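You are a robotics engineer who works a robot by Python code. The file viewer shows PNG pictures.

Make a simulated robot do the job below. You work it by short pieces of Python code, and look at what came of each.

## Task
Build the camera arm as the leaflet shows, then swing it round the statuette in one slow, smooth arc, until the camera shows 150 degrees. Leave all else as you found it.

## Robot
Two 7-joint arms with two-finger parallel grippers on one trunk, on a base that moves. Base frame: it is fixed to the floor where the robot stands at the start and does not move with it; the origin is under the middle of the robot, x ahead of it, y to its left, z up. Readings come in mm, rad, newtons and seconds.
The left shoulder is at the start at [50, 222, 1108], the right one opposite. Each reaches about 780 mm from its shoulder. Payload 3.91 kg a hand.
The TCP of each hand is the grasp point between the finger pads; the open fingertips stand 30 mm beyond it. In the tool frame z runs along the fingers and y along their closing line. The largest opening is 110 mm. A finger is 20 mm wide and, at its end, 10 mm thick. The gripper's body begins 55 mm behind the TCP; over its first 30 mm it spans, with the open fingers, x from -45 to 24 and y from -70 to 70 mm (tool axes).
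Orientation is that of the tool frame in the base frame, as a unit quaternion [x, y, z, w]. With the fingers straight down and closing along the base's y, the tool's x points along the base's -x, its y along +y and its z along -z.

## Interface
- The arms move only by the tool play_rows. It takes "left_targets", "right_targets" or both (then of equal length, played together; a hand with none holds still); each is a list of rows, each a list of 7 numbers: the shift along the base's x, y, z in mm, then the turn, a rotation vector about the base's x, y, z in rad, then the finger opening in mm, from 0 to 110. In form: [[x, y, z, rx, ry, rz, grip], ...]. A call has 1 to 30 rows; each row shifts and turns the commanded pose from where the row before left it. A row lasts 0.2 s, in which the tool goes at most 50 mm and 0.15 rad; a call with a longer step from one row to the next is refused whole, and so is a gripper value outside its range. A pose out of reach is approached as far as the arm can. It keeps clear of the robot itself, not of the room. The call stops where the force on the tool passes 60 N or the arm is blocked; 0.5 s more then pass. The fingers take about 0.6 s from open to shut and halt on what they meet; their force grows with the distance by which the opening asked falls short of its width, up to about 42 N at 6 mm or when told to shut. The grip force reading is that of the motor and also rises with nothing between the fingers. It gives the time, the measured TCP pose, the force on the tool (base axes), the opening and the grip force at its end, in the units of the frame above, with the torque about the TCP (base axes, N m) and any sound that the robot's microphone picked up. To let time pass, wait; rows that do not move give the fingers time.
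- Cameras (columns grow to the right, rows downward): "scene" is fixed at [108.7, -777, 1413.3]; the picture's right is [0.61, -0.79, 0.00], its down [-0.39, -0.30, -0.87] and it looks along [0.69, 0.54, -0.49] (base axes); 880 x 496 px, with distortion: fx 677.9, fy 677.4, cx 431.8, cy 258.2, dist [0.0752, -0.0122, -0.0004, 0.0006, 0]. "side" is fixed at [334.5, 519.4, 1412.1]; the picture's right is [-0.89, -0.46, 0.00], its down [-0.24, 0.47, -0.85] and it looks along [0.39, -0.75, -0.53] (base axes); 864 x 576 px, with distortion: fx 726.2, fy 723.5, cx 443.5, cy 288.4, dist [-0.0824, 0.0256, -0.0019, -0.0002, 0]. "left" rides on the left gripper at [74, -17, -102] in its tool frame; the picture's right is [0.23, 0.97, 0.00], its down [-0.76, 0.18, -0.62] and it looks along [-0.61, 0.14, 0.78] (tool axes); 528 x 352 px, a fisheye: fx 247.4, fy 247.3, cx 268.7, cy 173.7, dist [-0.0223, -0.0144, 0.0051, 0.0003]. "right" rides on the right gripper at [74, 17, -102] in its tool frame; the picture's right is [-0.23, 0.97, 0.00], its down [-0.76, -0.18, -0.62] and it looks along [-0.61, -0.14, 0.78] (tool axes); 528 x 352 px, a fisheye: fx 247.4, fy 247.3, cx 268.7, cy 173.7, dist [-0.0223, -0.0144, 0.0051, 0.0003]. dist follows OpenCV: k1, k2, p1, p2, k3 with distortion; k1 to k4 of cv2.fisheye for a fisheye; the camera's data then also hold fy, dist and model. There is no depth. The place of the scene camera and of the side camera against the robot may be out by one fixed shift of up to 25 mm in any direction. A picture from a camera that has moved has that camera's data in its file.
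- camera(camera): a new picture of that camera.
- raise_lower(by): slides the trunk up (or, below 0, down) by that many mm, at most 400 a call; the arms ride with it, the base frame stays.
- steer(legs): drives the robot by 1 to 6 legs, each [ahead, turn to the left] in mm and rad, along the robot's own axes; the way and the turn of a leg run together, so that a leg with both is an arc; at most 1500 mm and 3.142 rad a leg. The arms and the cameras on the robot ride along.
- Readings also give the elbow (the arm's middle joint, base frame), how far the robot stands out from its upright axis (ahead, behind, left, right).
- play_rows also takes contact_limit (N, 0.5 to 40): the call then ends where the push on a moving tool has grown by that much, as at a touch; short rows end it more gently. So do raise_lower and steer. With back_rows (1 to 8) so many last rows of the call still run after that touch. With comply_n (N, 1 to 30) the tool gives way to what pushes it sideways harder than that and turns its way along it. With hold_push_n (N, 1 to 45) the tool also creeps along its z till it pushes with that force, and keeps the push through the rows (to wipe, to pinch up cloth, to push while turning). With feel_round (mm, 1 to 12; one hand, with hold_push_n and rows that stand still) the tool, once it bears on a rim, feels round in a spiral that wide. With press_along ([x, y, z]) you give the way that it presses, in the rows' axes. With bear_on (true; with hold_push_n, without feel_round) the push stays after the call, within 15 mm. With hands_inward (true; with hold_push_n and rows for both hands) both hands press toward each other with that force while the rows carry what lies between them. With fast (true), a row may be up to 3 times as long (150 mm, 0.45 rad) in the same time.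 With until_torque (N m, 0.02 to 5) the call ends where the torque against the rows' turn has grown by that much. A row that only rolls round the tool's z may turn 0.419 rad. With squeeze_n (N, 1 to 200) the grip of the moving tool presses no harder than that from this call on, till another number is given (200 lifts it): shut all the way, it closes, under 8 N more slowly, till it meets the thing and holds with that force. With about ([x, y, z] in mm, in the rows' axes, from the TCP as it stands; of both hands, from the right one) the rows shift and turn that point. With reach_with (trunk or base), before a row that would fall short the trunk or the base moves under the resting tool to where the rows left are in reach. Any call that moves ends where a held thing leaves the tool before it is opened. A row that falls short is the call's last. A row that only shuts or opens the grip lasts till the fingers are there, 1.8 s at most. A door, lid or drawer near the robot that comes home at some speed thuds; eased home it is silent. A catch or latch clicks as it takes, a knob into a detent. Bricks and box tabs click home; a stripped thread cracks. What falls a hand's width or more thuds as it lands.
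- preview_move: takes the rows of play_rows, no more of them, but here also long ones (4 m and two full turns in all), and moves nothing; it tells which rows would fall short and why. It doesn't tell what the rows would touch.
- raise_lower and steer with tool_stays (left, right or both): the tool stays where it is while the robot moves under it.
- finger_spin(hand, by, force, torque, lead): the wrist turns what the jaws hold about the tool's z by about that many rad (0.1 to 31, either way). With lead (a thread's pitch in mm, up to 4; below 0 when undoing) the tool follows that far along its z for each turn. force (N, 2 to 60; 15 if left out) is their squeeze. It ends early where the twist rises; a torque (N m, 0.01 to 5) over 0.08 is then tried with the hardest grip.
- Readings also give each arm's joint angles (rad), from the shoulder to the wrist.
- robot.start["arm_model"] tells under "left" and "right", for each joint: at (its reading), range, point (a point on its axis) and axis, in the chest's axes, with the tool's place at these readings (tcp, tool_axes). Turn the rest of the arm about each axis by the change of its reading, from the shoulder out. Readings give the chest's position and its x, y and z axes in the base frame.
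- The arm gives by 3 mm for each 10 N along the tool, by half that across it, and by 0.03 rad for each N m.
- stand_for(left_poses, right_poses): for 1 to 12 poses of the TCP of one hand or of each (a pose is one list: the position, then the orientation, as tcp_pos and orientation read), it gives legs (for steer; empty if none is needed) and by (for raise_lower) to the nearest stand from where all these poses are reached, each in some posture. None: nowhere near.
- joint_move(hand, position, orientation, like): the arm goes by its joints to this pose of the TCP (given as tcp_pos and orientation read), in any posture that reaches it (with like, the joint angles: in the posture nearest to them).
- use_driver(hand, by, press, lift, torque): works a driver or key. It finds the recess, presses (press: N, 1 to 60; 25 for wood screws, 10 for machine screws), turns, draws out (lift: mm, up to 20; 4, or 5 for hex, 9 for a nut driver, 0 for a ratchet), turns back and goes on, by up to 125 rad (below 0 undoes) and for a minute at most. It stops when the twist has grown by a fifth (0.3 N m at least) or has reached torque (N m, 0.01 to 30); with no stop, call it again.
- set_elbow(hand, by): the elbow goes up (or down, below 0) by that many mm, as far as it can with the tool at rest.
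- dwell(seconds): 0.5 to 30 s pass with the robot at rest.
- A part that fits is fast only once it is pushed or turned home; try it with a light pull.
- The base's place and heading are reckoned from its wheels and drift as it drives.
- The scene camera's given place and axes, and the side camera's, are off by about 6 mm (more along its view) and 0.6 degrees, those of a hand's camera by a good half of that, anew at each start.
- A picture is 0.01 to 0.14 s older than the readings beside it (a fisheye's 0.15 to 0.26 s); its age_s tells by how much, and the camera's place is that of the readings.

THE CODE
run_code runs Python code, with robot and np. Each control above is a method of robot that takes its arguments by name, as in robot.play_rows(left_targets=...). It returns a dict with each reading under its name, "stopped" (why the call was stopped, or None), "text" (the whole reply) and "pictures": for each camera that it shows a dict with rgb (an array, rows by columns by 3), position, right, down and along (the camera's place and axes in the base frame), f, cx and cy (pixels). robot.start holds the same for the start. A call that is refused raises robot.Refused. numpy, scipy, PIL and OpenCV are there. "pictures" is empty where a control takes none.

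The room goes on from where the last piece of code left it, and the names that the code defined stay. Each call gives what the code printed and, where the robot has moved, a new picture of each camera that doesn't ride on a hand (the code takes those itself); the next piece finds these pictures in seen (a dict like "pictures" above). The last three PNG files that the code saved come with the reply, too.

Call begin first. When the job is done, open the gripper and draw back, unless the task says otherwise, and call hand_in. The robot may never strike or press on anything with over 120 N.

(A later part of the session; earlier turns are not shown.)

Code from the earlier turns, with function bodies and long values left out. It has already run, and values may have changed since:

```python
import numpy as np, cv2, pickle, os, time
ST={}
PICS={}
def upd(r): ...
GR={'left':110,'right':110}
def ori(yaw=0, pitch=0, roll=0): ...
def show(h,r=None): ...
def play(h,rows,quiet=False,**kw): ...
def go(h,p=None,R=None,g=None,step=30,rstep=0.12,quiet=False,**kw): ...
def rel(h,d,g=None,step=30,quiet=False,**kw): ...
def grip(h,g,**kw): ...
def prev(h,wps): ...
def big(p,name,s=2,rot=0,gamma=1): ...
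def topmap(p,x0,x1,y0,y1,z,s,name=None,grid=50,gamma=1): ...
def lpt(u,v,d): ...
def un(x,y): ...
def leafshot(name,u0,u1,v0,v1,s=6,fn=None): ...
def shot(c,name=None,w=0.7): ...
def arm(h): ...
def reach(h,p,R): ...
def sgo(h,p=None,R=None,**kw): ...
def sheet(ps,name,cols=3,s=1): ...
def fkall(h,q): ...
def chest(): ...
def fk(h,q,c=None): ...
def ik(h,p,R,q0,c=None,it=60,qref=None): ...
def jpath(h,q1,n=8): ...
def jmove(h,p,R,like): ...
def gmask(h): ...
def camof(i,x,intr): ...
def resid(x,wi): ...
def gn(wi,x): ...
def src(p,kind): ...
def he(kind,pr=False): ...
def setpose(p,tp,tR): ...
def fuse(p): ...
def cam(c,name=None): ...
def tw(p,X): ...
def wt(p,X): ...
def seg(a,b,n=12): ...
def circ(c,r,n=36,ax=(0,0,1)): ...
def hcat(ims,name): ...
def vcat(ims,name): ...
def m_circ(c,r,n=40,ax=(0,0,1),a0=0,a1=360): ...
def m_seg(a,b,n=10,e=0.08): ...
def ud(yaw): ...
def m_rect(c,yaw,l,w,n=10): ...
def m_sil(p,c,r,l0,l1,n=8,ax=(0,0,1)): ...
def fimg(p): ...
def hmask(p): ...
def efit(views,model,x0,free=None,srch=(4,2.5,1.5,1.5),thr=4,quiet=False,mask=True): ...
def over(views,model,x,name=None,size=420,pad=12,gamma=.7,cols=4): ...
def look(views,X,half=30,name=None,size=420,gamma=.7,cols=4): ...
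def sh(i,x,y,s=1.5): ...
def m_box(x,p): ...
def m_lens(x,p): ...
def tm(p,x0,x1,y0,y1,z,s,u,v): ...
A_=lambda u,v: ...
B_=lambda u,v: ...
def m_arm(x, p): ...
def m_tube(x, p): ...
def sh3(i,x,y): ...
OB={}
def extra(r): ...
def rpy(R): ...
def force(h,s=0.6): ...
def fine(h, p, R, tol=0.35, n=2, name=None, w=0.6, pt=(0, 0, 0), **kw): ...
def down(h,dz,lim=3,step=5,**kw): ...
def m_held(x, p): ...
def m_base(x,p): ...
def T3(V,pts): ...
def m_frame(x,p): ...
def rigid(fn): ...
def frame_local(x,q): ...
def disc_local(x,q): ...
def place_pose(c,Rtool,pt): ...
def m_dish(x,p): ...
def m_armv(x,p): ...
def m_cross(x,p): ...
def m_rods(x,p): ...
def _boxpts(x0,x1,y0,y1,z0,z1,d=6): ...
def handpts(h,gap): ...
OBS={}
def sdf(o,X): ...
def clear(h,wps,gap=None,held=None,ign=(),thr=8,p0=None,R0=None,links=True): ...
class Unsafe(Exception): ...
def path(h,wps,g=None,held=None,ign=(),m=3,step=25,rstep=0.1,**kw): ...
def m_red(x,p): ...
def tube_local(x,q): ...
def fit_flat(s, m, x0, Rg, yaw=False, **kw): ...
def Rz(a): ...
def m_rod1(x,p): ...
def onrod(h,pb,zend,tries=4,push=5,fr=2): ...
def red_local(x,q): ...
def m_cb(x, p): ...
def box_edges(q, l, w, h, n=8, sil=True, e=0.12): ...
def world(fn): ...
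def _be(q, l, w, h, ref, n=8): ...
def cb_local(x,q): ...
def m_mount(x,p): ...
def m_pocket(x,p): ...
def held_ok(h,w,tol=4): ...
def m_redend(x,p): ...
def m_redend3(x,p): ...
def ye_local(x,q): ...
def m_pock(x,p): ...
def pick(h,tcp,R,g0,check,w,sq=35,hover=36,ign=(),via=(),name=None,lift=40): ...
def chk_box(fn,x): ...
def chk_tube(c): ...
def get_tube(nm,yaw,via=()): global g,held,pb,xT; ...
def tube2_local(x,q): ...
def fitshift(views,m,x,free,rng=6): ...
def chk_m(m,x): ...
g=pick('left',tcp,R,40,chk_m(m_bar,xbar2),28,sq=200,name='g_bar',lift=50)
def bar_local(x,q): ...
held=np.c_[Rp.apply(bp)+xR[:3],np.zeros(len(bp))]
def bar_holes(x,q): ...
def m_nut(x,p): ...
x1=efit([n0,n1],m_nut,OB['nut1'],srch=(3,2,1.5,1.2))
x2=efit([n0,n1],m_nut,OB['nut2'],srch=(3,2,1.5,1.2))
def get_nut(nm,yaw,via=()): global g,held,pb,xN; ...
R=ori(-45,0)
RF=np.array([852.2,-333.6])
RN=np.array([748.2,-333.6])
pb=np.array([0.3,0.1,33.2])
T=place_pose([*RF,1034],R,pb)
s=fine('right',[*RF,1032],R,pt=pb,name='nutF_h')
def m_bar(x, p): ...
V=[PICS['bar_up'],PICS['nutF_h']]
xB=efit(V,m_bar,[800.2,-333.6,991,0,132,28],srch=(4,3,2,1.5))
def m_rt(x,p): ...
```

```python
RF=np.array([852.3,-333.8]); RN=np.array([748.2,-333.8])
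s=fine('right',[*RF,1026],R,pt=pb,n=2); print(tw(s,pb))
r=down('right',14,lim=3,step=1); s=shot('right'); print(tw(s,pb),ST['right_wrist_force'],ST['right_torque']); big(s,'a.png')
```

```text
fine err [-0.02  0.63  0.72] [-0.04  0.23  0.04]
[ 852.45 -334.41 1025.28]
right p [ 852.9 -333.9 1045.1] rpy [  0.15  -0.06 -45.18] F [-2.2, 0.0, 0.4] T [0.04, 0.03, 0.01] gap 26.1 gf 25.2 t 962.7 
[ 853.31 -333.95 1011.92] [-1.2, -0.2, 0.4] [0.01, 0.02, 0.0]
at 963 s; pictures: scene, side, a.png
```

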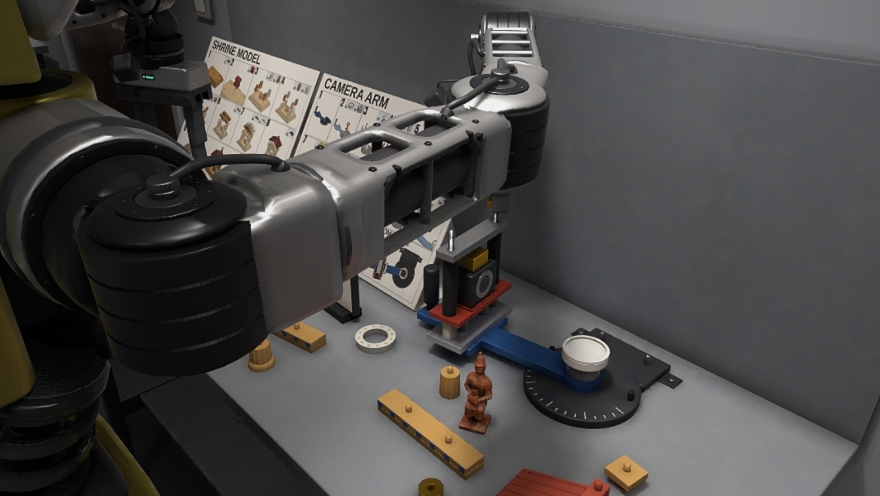

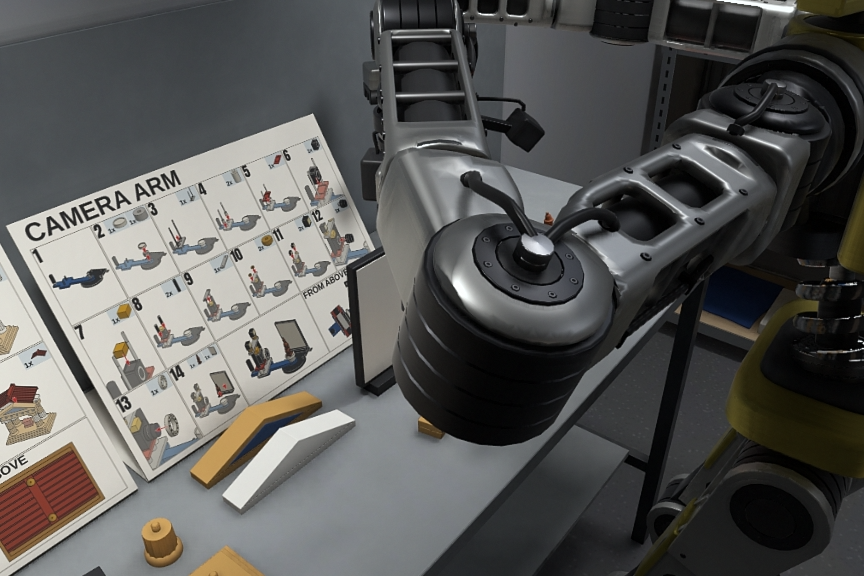

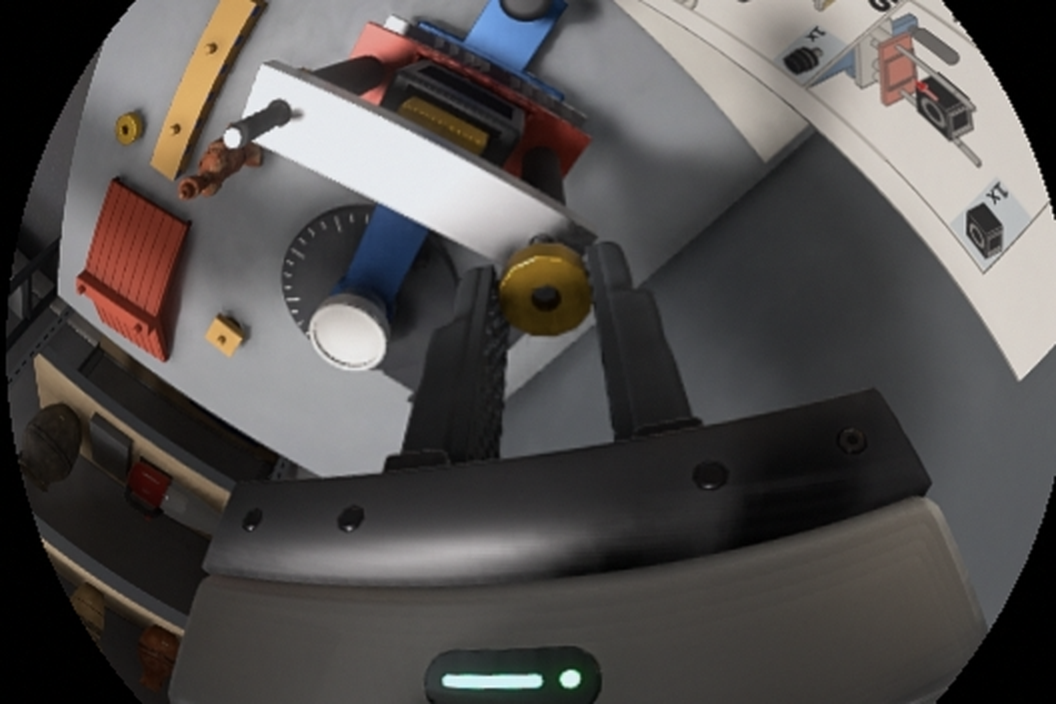

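```python
rel('right',[-0.7,0,0],quiet=True)
r=down('right',21,lim=3,step=1); s=shot('right'); print(tw(s,pb),ST['right_wrist_force'],ST['right_torque']); big(s,'a.png')
```

```text
>> stopped in row 17 (right hand): the force on the tool changed by as much as was asked; the commanded pose now lies on the row's line, as far along as the tool got
right p [ 853.  -335.  1030.1] rpy [  0.19  -0.17 -45.03] F [-0.7, -0.2, 0.0] T [-0.01, 0.02, -0.04] gap 26.1 gf 24.5 t 967.9 STOP stopped in row 17 (right hand): the force on the tool changed by as much as was asked; the commanded pose now lies on the row's line, as far along as the tool got
[ 853.09 -334.19  997.24] [-2.2, -1.5, -0.4] [-0.01, 0.01, -0.01]
at 969 s; pictures: scene, side, a.png
```

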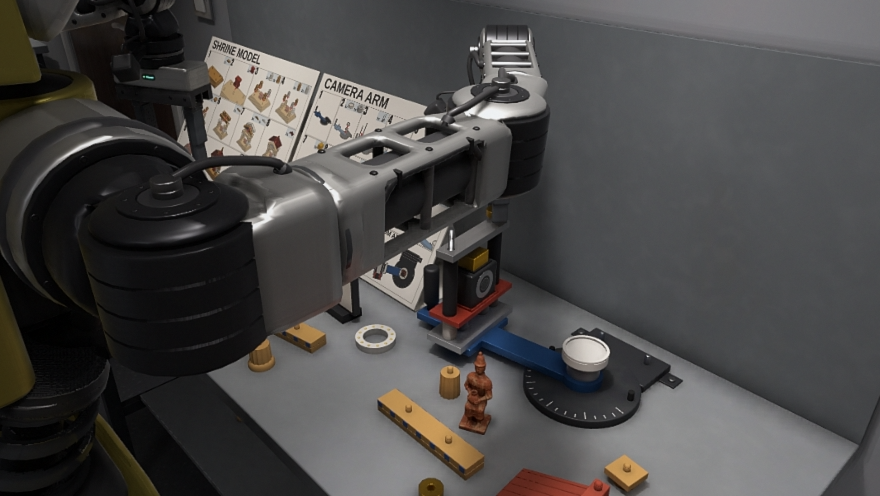

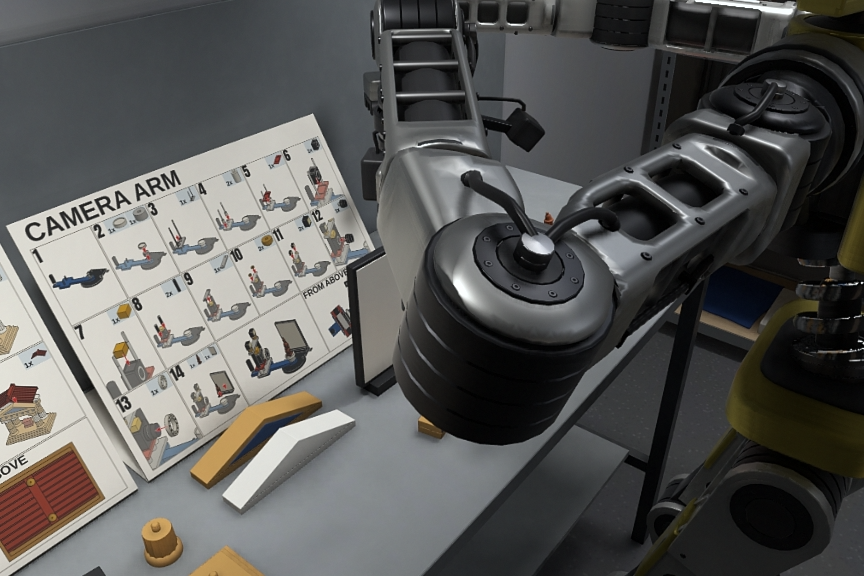

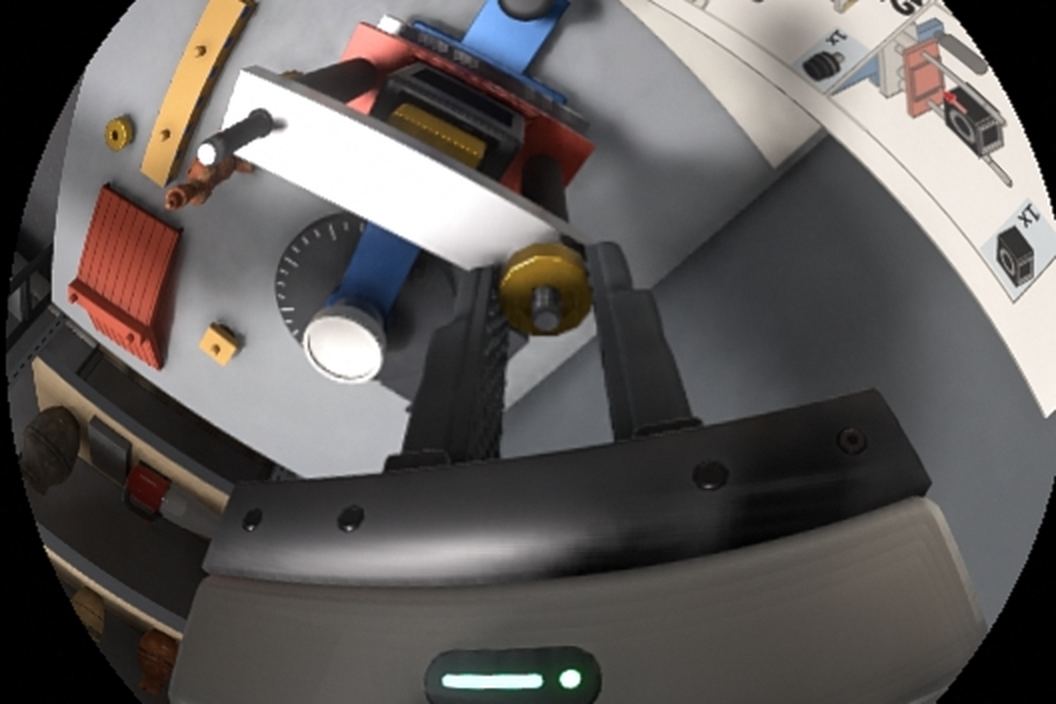

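```python
z0=tw(shot('right'),pb)[2]
r=play('right',[[0,0,0,0,0,0,0]]*3+[[0,0,0,0,0,-0.2,0]]*16,hold_push_n=4,until_torque=0.3)
s=shot('right'); print(z0,tw(s,pb),ST['right_wrist_force'],ST['right_torque']); arm('right'); big(s,'a.png')
```

```text
right p [ 851.4 -332.8 1029. ] rpy [  0.47   0.08 131.99] F [-2.8, 1.1, 2.9] T [-0.07, 0.1, 0.03] gap 25.5 gf 24.3 t 973.5 
997.2381114191163 [ 852.26 -333.8   996.17] [-1.9, 2.5, 4.9] [-0.06, 0.1, 0.03]
right q [1.566, -0.059, -1.491, 0.703, -1.637, 1.627, 1.435] elbow [605.9, -480.5, 1205.3] chest [291.6, -238.3, 1206.9] base [295.0, -241.6, -0.166]
at 974 s; pictures: scene, side, a.png
```

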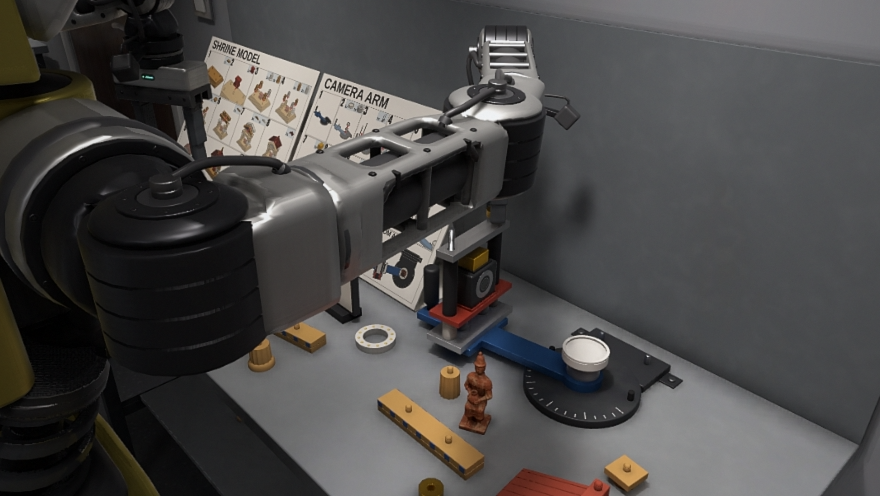

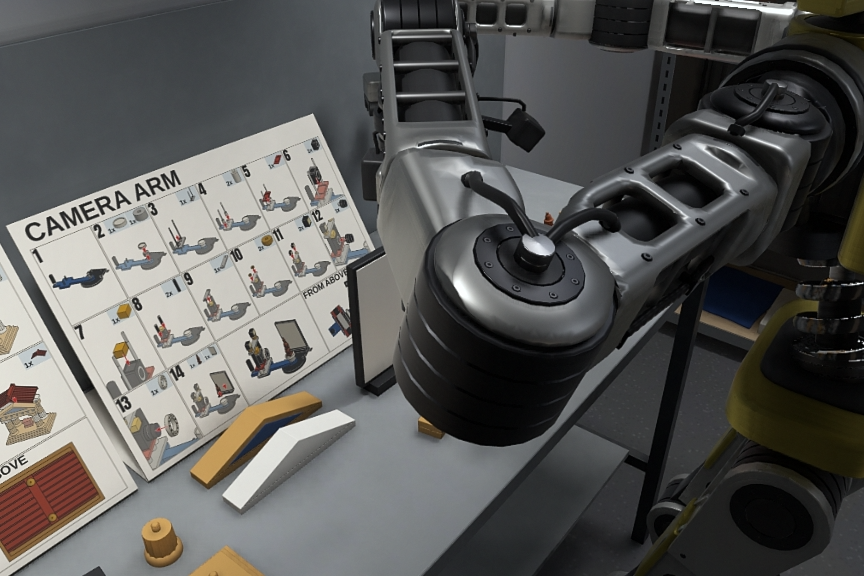

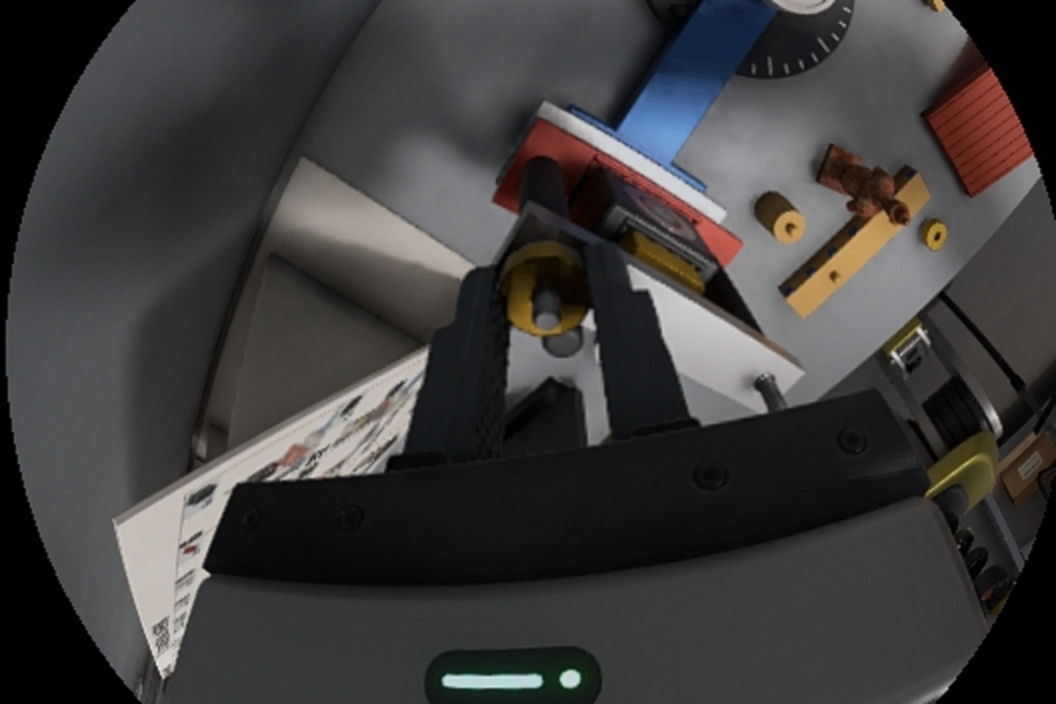

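```python
r=upd(robot.finger_spin(hand='right',by=12.6,force=15,torque=0.3,lead=1.25)); extra(r); show('right')
GR['right']=ST['right_finger_gap']
s=shot('right','nutF_1'); print(tw(s,pb)); arm('right'); big(s,'a.png')
```

```text
>> fingers rolled: 12.601
   >> strokes: 5
right p [ 853.  -334.7 1026.4] rpy [  0.6   -0.48 130.35] F [0.2, -0.7, 0.2] T [-0.02, -0.03, -0.01] gap 39.4 gf 0.0 t 1019.5 
[ 852.45 -334.41  993.44]
right q [1.588, -0.059, -1.564, 0.693, -1.557, 1.599, 1.454] elbow [605.0, -479.9, 1210.9] chest [292.0, -238.1, 1206.4] base [295.0, -241.6, -0.166]
at 1020 s; pictures: scene, side, a.png
```

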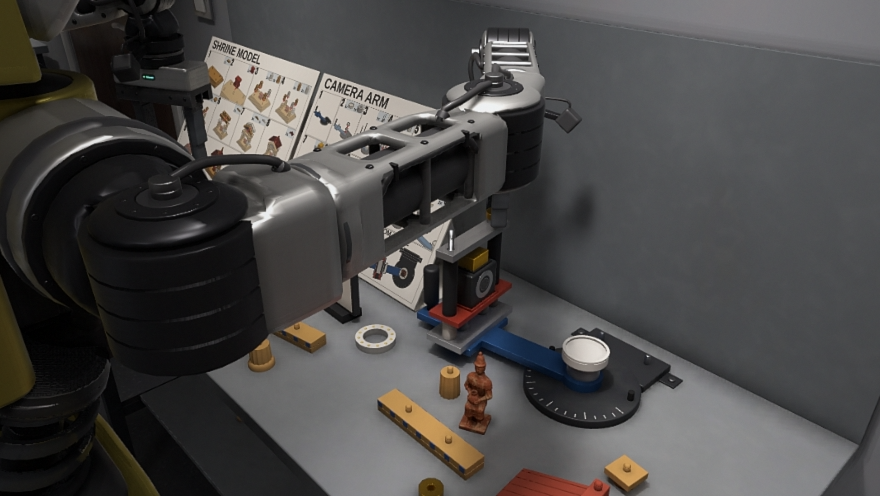

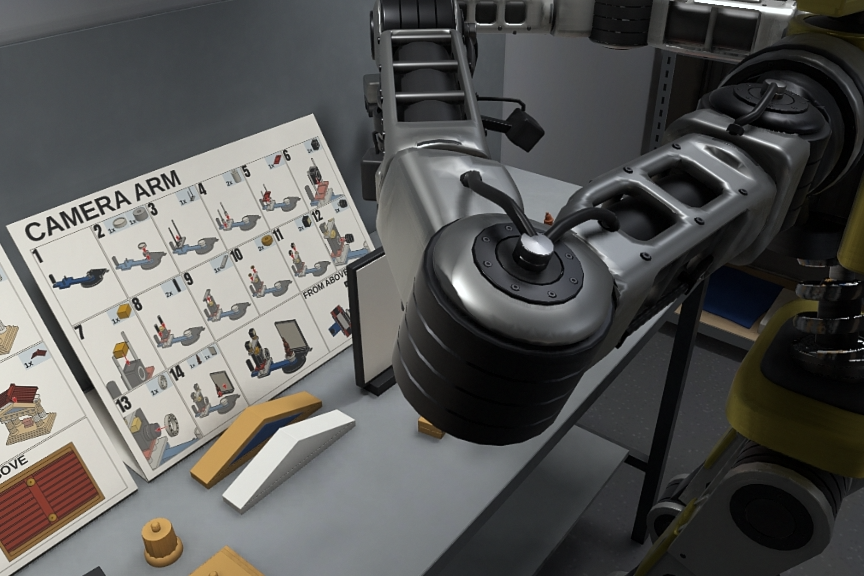

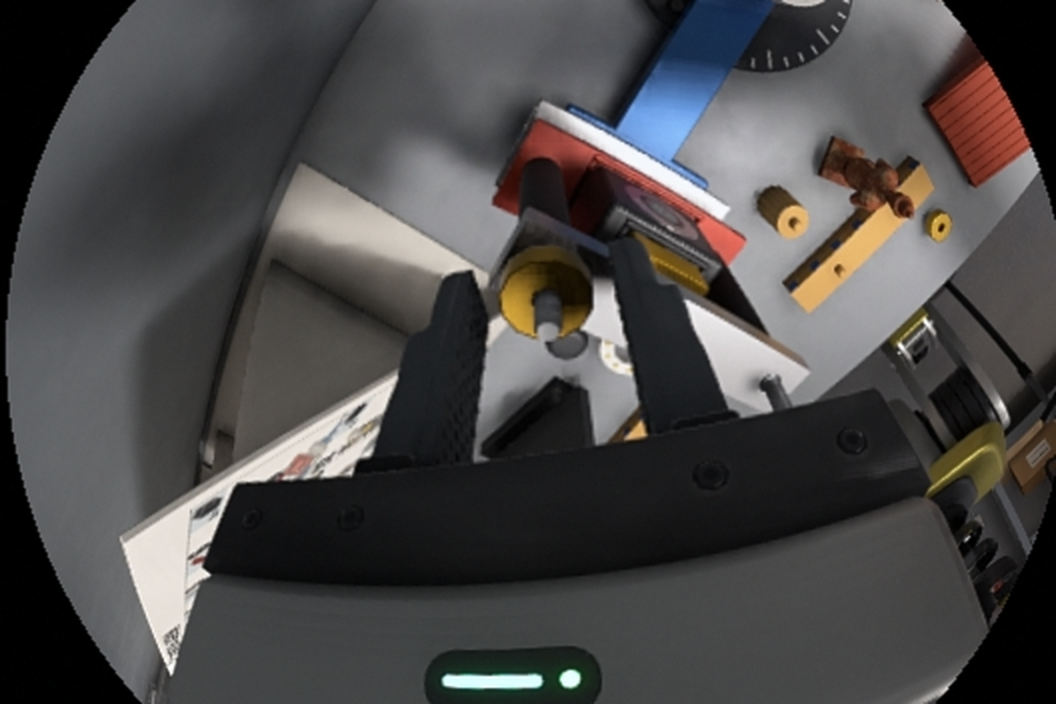

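```python
y=efit([s],m_nut,[*RF,1007.5,13.3,4.3],free=[2],srch=(3,2,1.5)); over([s],m_nut,y,'b.png')
r=upd(robot.finger_spin(hand='right',by=14,force=15,torque=0.3,lead=1.25)); extra(r); show('right')
GR['right']=ST['right_finger_gap']
s=shot('right','nutF_2'); print(tw(s,pb)); arm('right'); big(s,'a.png')
y=efit([s],m_nut,[*RF,1006.5,13.3,4.3],free=[2],srch=(3,2,1.5))
```

```text
fit [ 852.3  -333.8  1008.97   13.3     4.3 ] n 49 / 50 mad 0.73
   >> fingers rolled: 11.746
   >> strokes: 7
   >> stopped: the twist at the wrist rose to the torque asked for
right p [ 851.7 -334.2 1023.8] rpy [  -0.36   -1.21 -136.93] F [0.5, 0.2, -0.1] T [0.03, -0.01, -0.03] gap 40.0 gf 0.0 t 1083.9 STOP the twist at the wrist rose to the torque asked for
[ 852.04 -334.49  990.77]
right q [1.59, -0.07, -1.588, 0.674, -1.541, 1.597, -0.175] elbow [604.0, -473.0, 1208.5] chest [292.0, -238.1, 1206.4] base [295.0, -241.6, -0.166]
fit [ 852.3 -333.8 1007.9   13.3    4.3] n 46 / 50 mad 0.89
at 1085 s; pictures: scene, side, b.png, a.png
```

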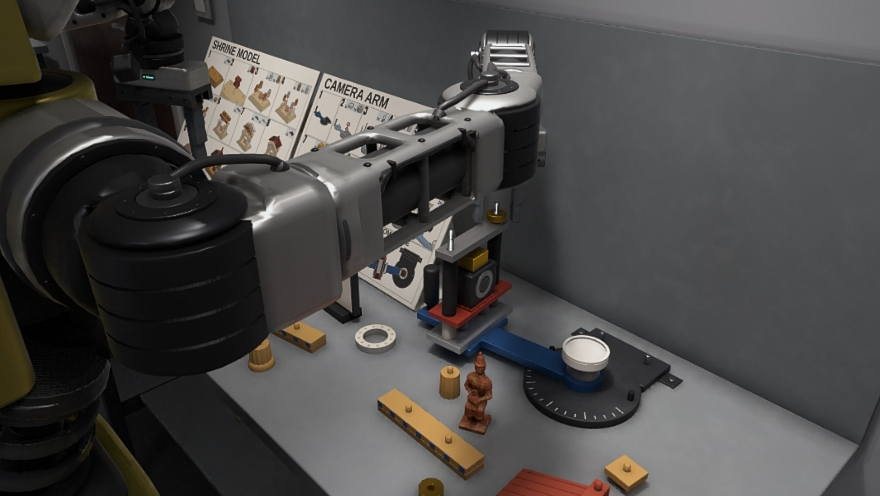

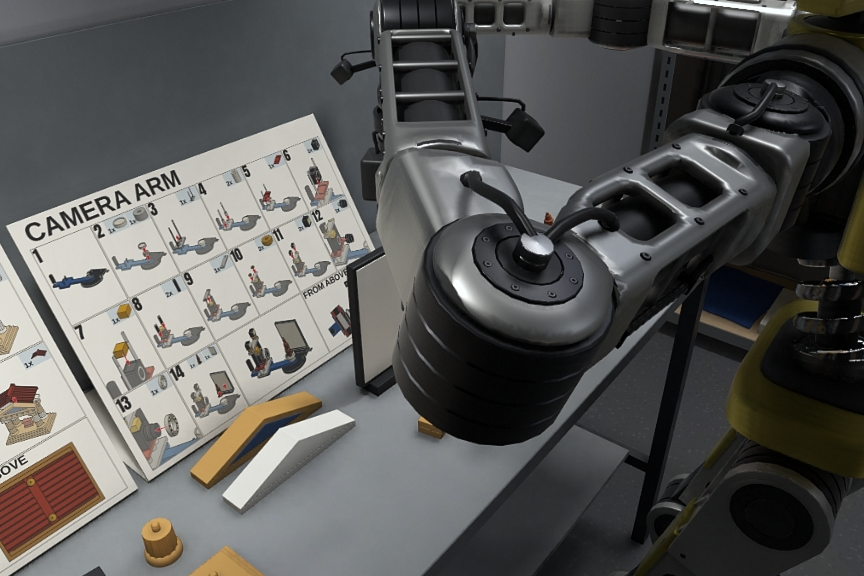

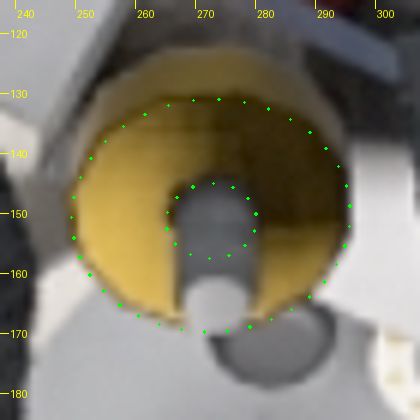

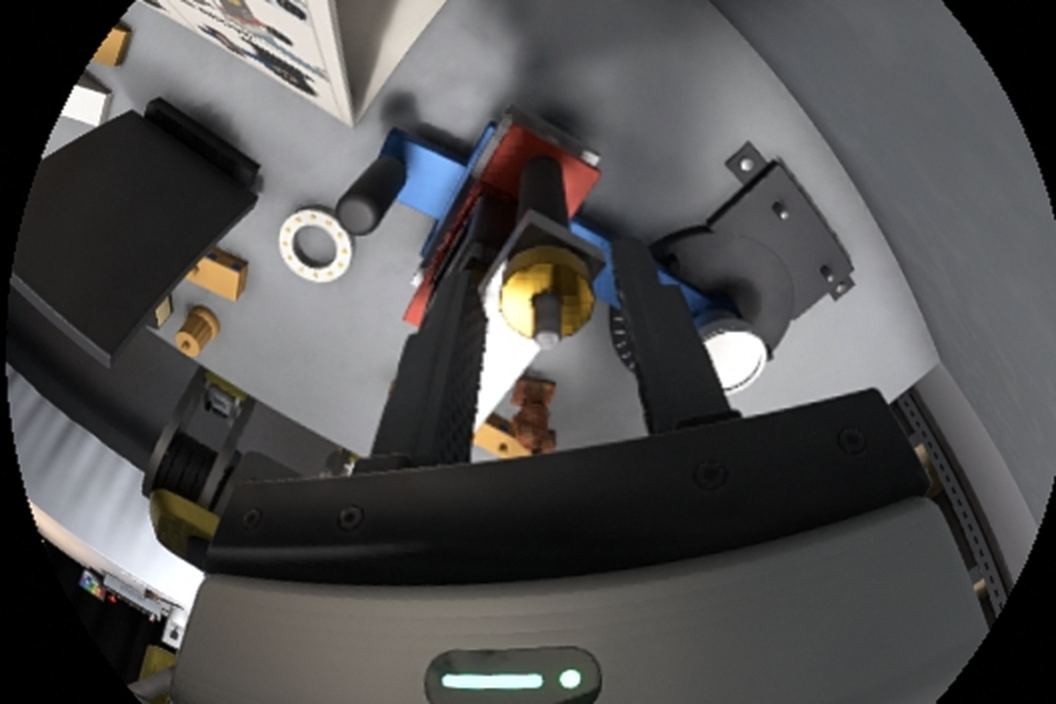

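```python
rel('right',[0,0,55],g=40,step=10,contact_limit=6,squeeze_n=200)
s=shot('right','nutF_up')
OBS['nutF']=('cyl',*RF,14,1007)
path('right',[(np.array([800,-380,1085.]),ori(-90,0))],g=42)
s1=shot('right','nutF_up2')
path('right',[(np.array([760,-420,1085.]),ori(-30,0))],g=42)
s2=shot('right','nutF_up3')
y=efit([s,s1,s2],m_nut,[*RF,1006.5,13.3,4.3],free=[0,1,2,3],srch=(3,2,1.5)); over([s,s1,s2],m_nut,y,'b.png')
s=get_nut('nut2',-10,via=[(np.array([620,-450,1050.]),ori(-15,0)),(np.array([545,-463,960.]),ori(-10,0))])
```

```text
right p [ 850.6 -334.  1076.4] rpy [  -0.36   -1.21 -136.93] F [-0.1, -0.6, 0.5] T [0.0, -0.02, 0.01] gap 40.0 gf 0.0 t 1087.4 
right at [ 801.3 -380.2 1086.9] [ -0.08  -0.08 -89.68] elbow [583.8, -564.7, 1241.8] chest z 1206.4
right at [ 760.6 -420.1 1084.2] [  0.28  -0.16 -29.8 ] elbow [556.2, -623.0, 1232.6] chest z 1206.4
fit [ 851.77 -334.91 1005.48   13.76    4.3 ] n 132 / 150 mad 0.54
right at [ 537.8 -462.1  875.1] [-0.02  0.23 -9.98] elbow [437.8, -724.2, 1138.3] chest z 1203.4
fine err [ 0.04 -0.36 -1.03] [0.33 0.09 0.03]
fit [ 538.47 -463.71  834.75   13.48    4.4 ] n 50 / 50 mad 0.43
fine err [0.1  0.28 0.36] [0.37 0.04 0.07]
fit [ 537.91 -464.11  834.75   13.48    4.4 ] n 50 / 50 mad 0.46
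in tool before [ 0.52 -0.66 18.1 ]
right p [ 537.4 -462.9  852.5] rpy [-0.33 -0.14 -9.98] F [0.1, 0.2, -1.1] T [0.01, 0.01, -0.03] gap 26.5 gf 20.3 t 1104.9 
fit [ 0.51  0.13 17.99 13.48  4.4 ] n 38 / 50 mad 0.49
nut bottom in tool [ 0.51  0.13 31.99]
at 1108 s; pictures: scene, side, b.png, a.png
```

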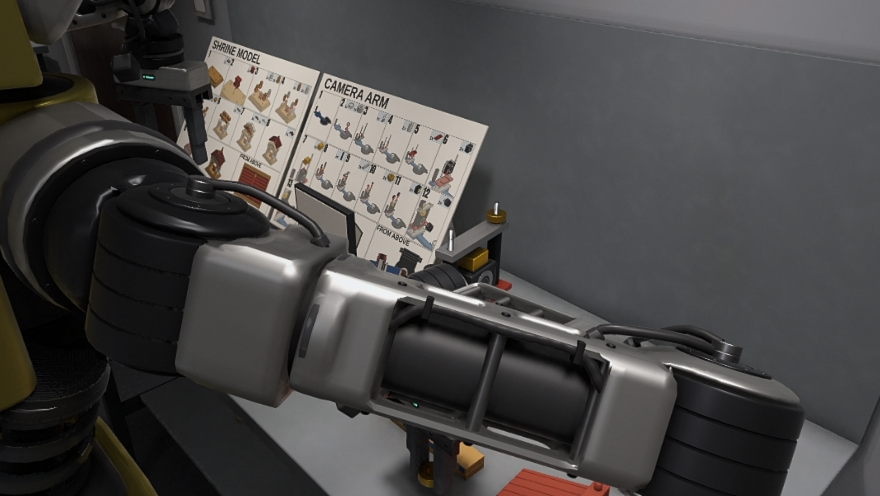

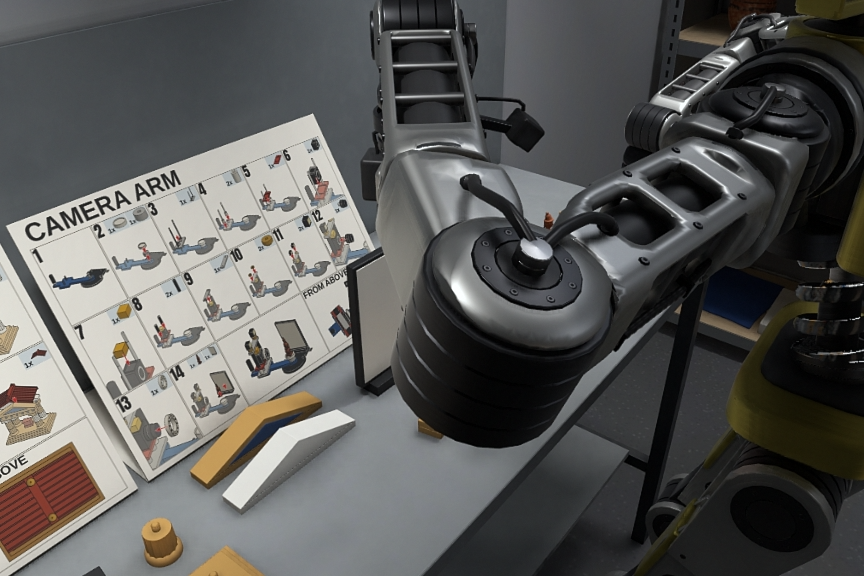

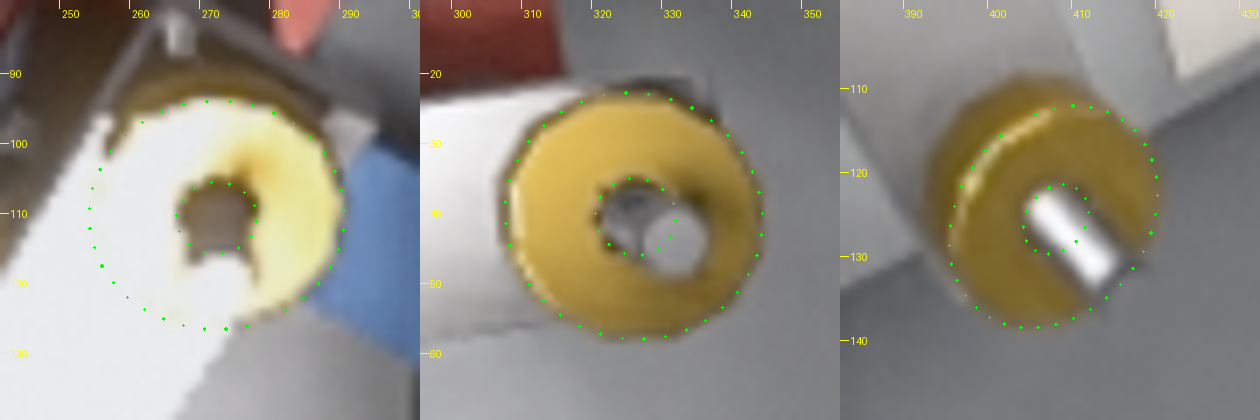

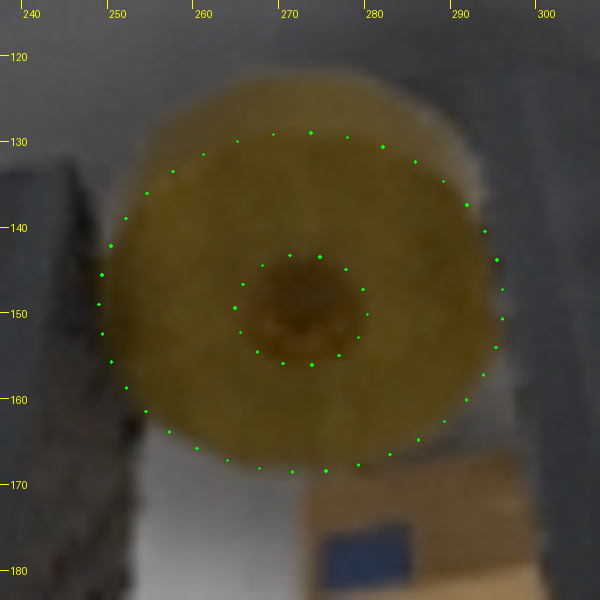

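```python
R=ori(-45,0); pb=np.array([0.4,0.1,32.2]); T=place_pose([*RN,1034],R,pb)
path('right',[(np.array([560,-455,1000.]),ori(-15,0)),(np.array([660,-410,1085.]),ori(-35,0)),(T+[0,0,15],R)],held=held)
s=fine('right',[*RN,1034],R,pt=pb,name='nutN_h',n=1); big(s,'a.png')
xB2=efit([s],m_bar,xB,free=[0,1,3],srch=(3,2,1.5)); over([s],m_bar,xB2,'b.png',size=700)
```

```text
right at [ 751.5 -333.3 1081.9] [  0.3   -0.12 -45.03] elbow [584.7, -566.0, 1232.7] chest z 1203.2
fine err [ 0.25  1.11 -0.35] [-0.44 -0.15  0.14]
fit [ 800.56 -334.08  991.59   -0.73  132.41   27.81] n 37 / 56 mad 0.44
at 1113 s; pictures: scene, side, a.png, b.png
```

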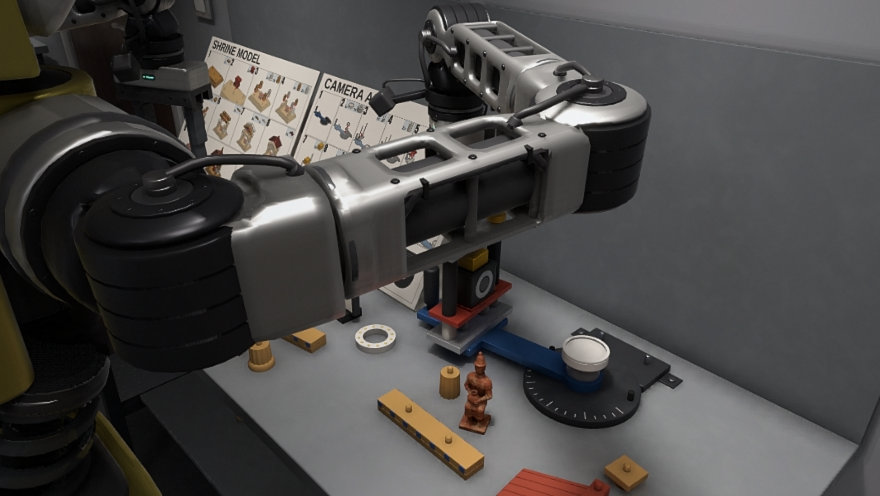

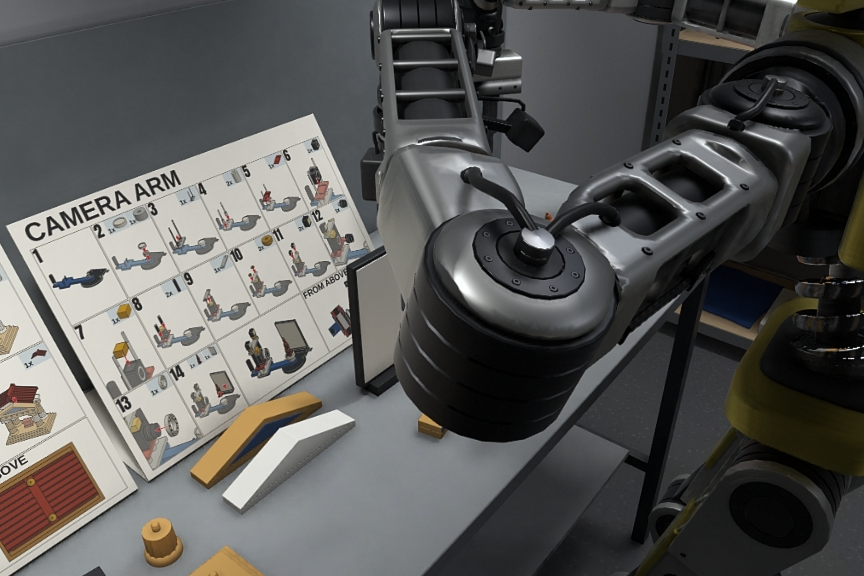

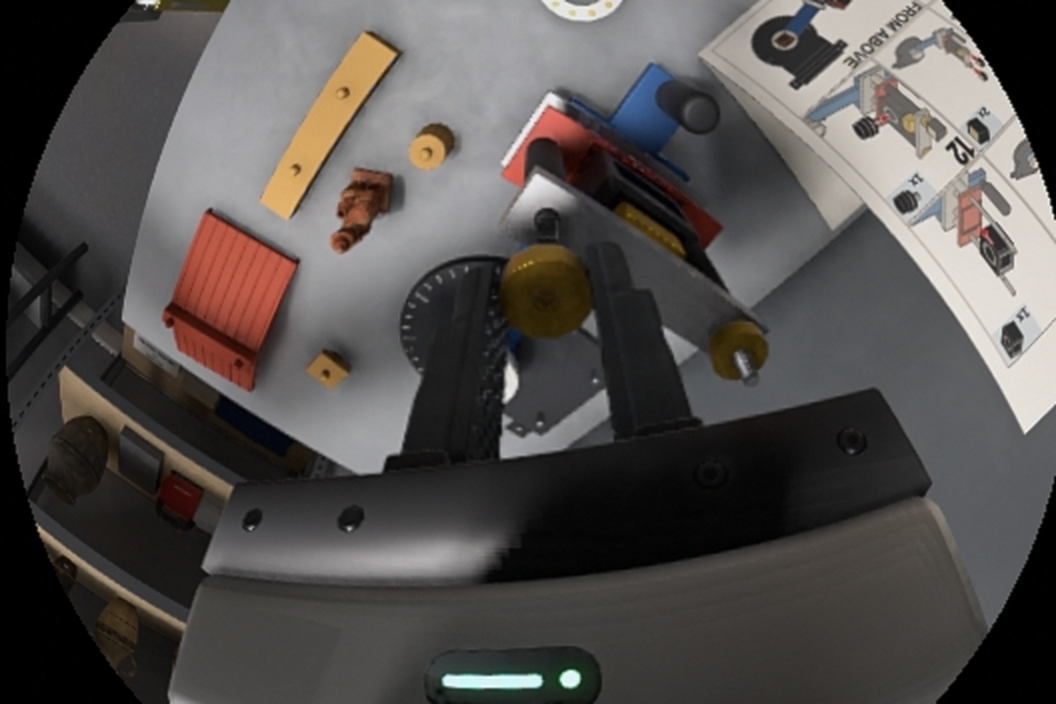

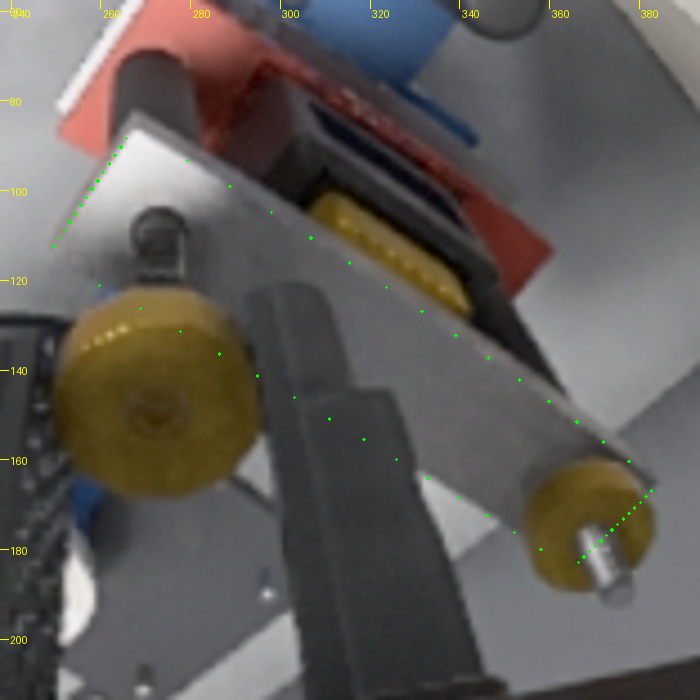

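```python
RN=np.array([748.3,-333.5])
s=fine('right',[*RN,1026],R,pt=pb,n=2); print(tw(s,pb))
r=down('right',32,lim=3,step=1.1); s=shot('right'); print(tw(s,pb),ST['right_wrist_force'],ST['right_torque']); big(s,'a.png')
```

```text
fine err [-0.01  1.04 -0.22] [0.06 0.12 0.11]
[ 748.38 -334.57 1026.22]
   >> stopped in row 30 (right hand): the force on the tool changed by as much as was asked; the commanded pose now lies on the row's line, as far along as the tool got
right p [ 748.4 -334.8 1029.7] rpy [  0.04  -0.11 -45.03] F [-0.9, -0.2, -0.3] T [0.01, 0.0, 0.0] gap 26.0 gf 24.9 t 1122.4 STOP stopped in row 30 (right hand): the force on the tool changed by as much as was asked; the commanded pose now lies on the row's line, as far along as the tool got
[ 747.93 -334.05  997.79] [-1.5, 1.2, -0.7] [0.02, 0.04, 0.03]
at 1123 s; pictures: scene, side, a.png
```

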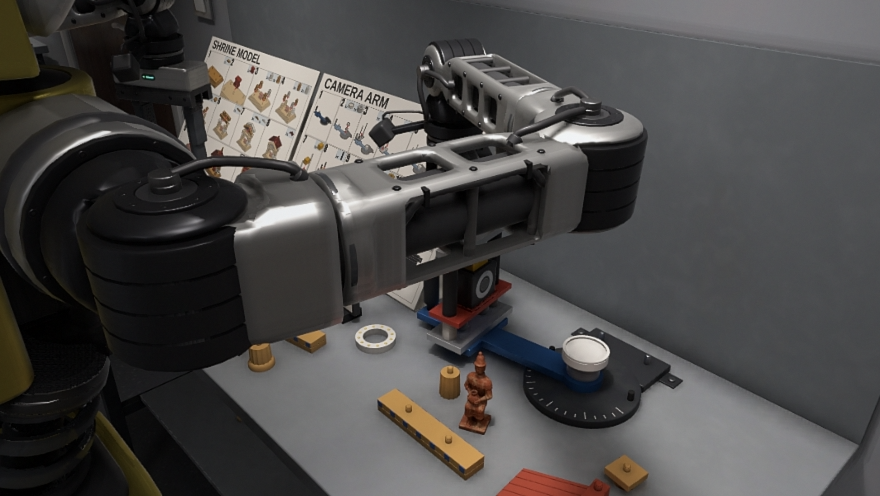

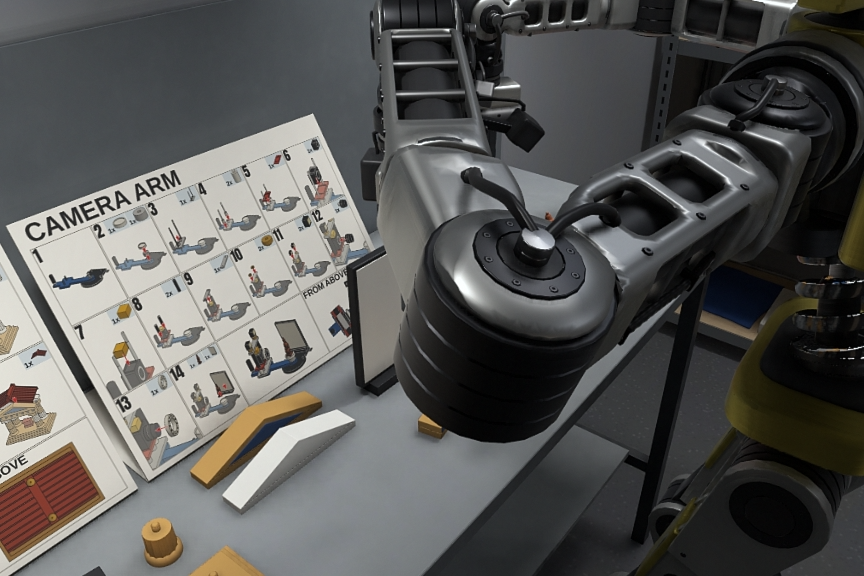

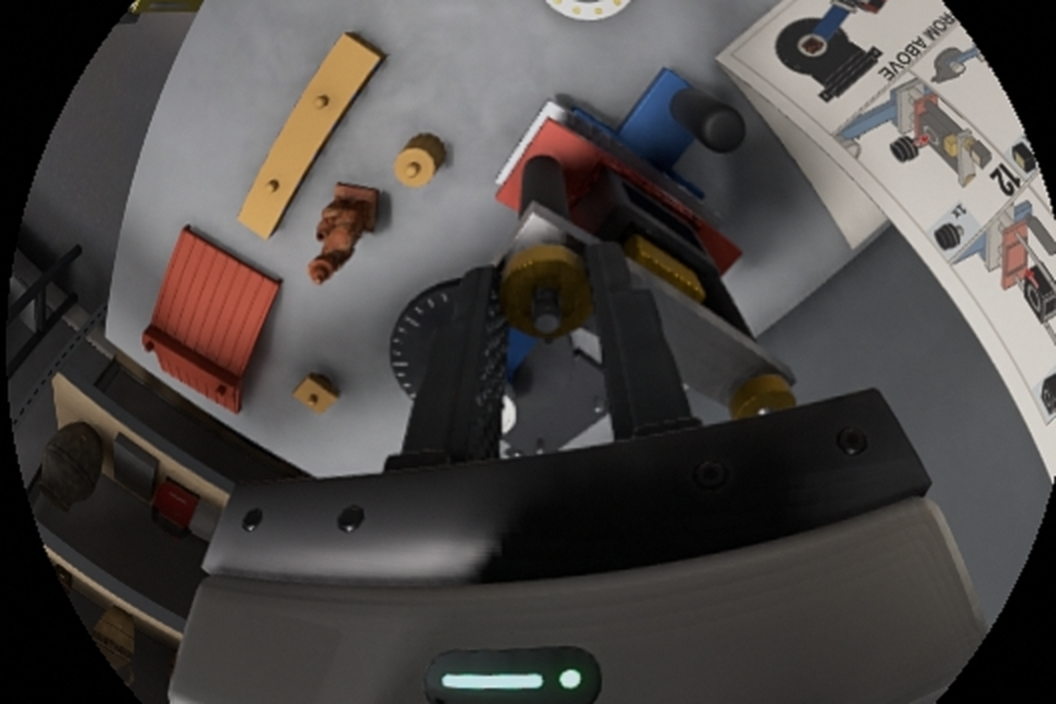

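```python
r=play('right',[[0,0,0,0,0,0,0]]*3+[[0,0,0,0,0,-0.2,0]]*16,hold_push_n=4,until_torque=0.3)
s=shot('right'); print(tw(s,pb),ST['right_wrist_force'],ST['right_torque'])
grip('right',38,squeeze_n=200); rel('right',[0,0,2.5],quiet=True); s=shot('right'); print(s['T'])
r=upd(robot.finger_spin(hand='right',by=28,force=15,torque=0.3,lead=1.25)); extra(r); show('right')
GR['right']=ST['right_finger_gap']
s=shot('right','nutN_1'); print(s['T']); arm('right'); big(s,'a.png')
y=efit([s],m_nut,[*RN,1006.5,13.6,4.3],free=[2],srch=(3,2,1.5))
```

```text
right p [ 745.8 -335.5 1029.1] rpy [ -0.16  -0.2  131.48] F [-0.7, 1.5, 2.5] T [-0.01, -0.02, 0.02] gap 25.9 gf 23.8 t 1127.3 
[ 747.61 -335.46  996.73] [0.4, 0.6, 2.9] [0.05, 0.04, 0.06]
right p [ 747.6 -334.2 1027. ] rpy [ -0.06  -0.15 131.84] F [0.6, -0.6, 0.5] T [0.0, -0.01, -0.03] gap 37.6 gf 0.0 t 1128.7 
[ 748.1  -334.14 1030.17]
   >> fingers rolled: 19.548
   >> strokes: 7
right p [ 747.6 -331.8 1025.5] rpy [-0.41 -0.56 91.3 ] F [0.6, 0.3, -0.5] T [0.01, 0.0, 0.04] gap 40.5 gf 0.1 t 1196.1 
[ 747.67 -332.86 1025.64]
right q [1.491, 0.267, -1.443, 1.48, -1.656, 1.658, 2.587] elbow [584.9, -572.3, 1188.5] chest [292.9, -238.6, 1209.5] base [295.0, -241.6, -0.166]
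fit [ 748.3  -333.5  1007.56   13.6     4.3 ] n 45 / 50 mad 1.08
at 1197 s; pictures: scene, side, a.png
```

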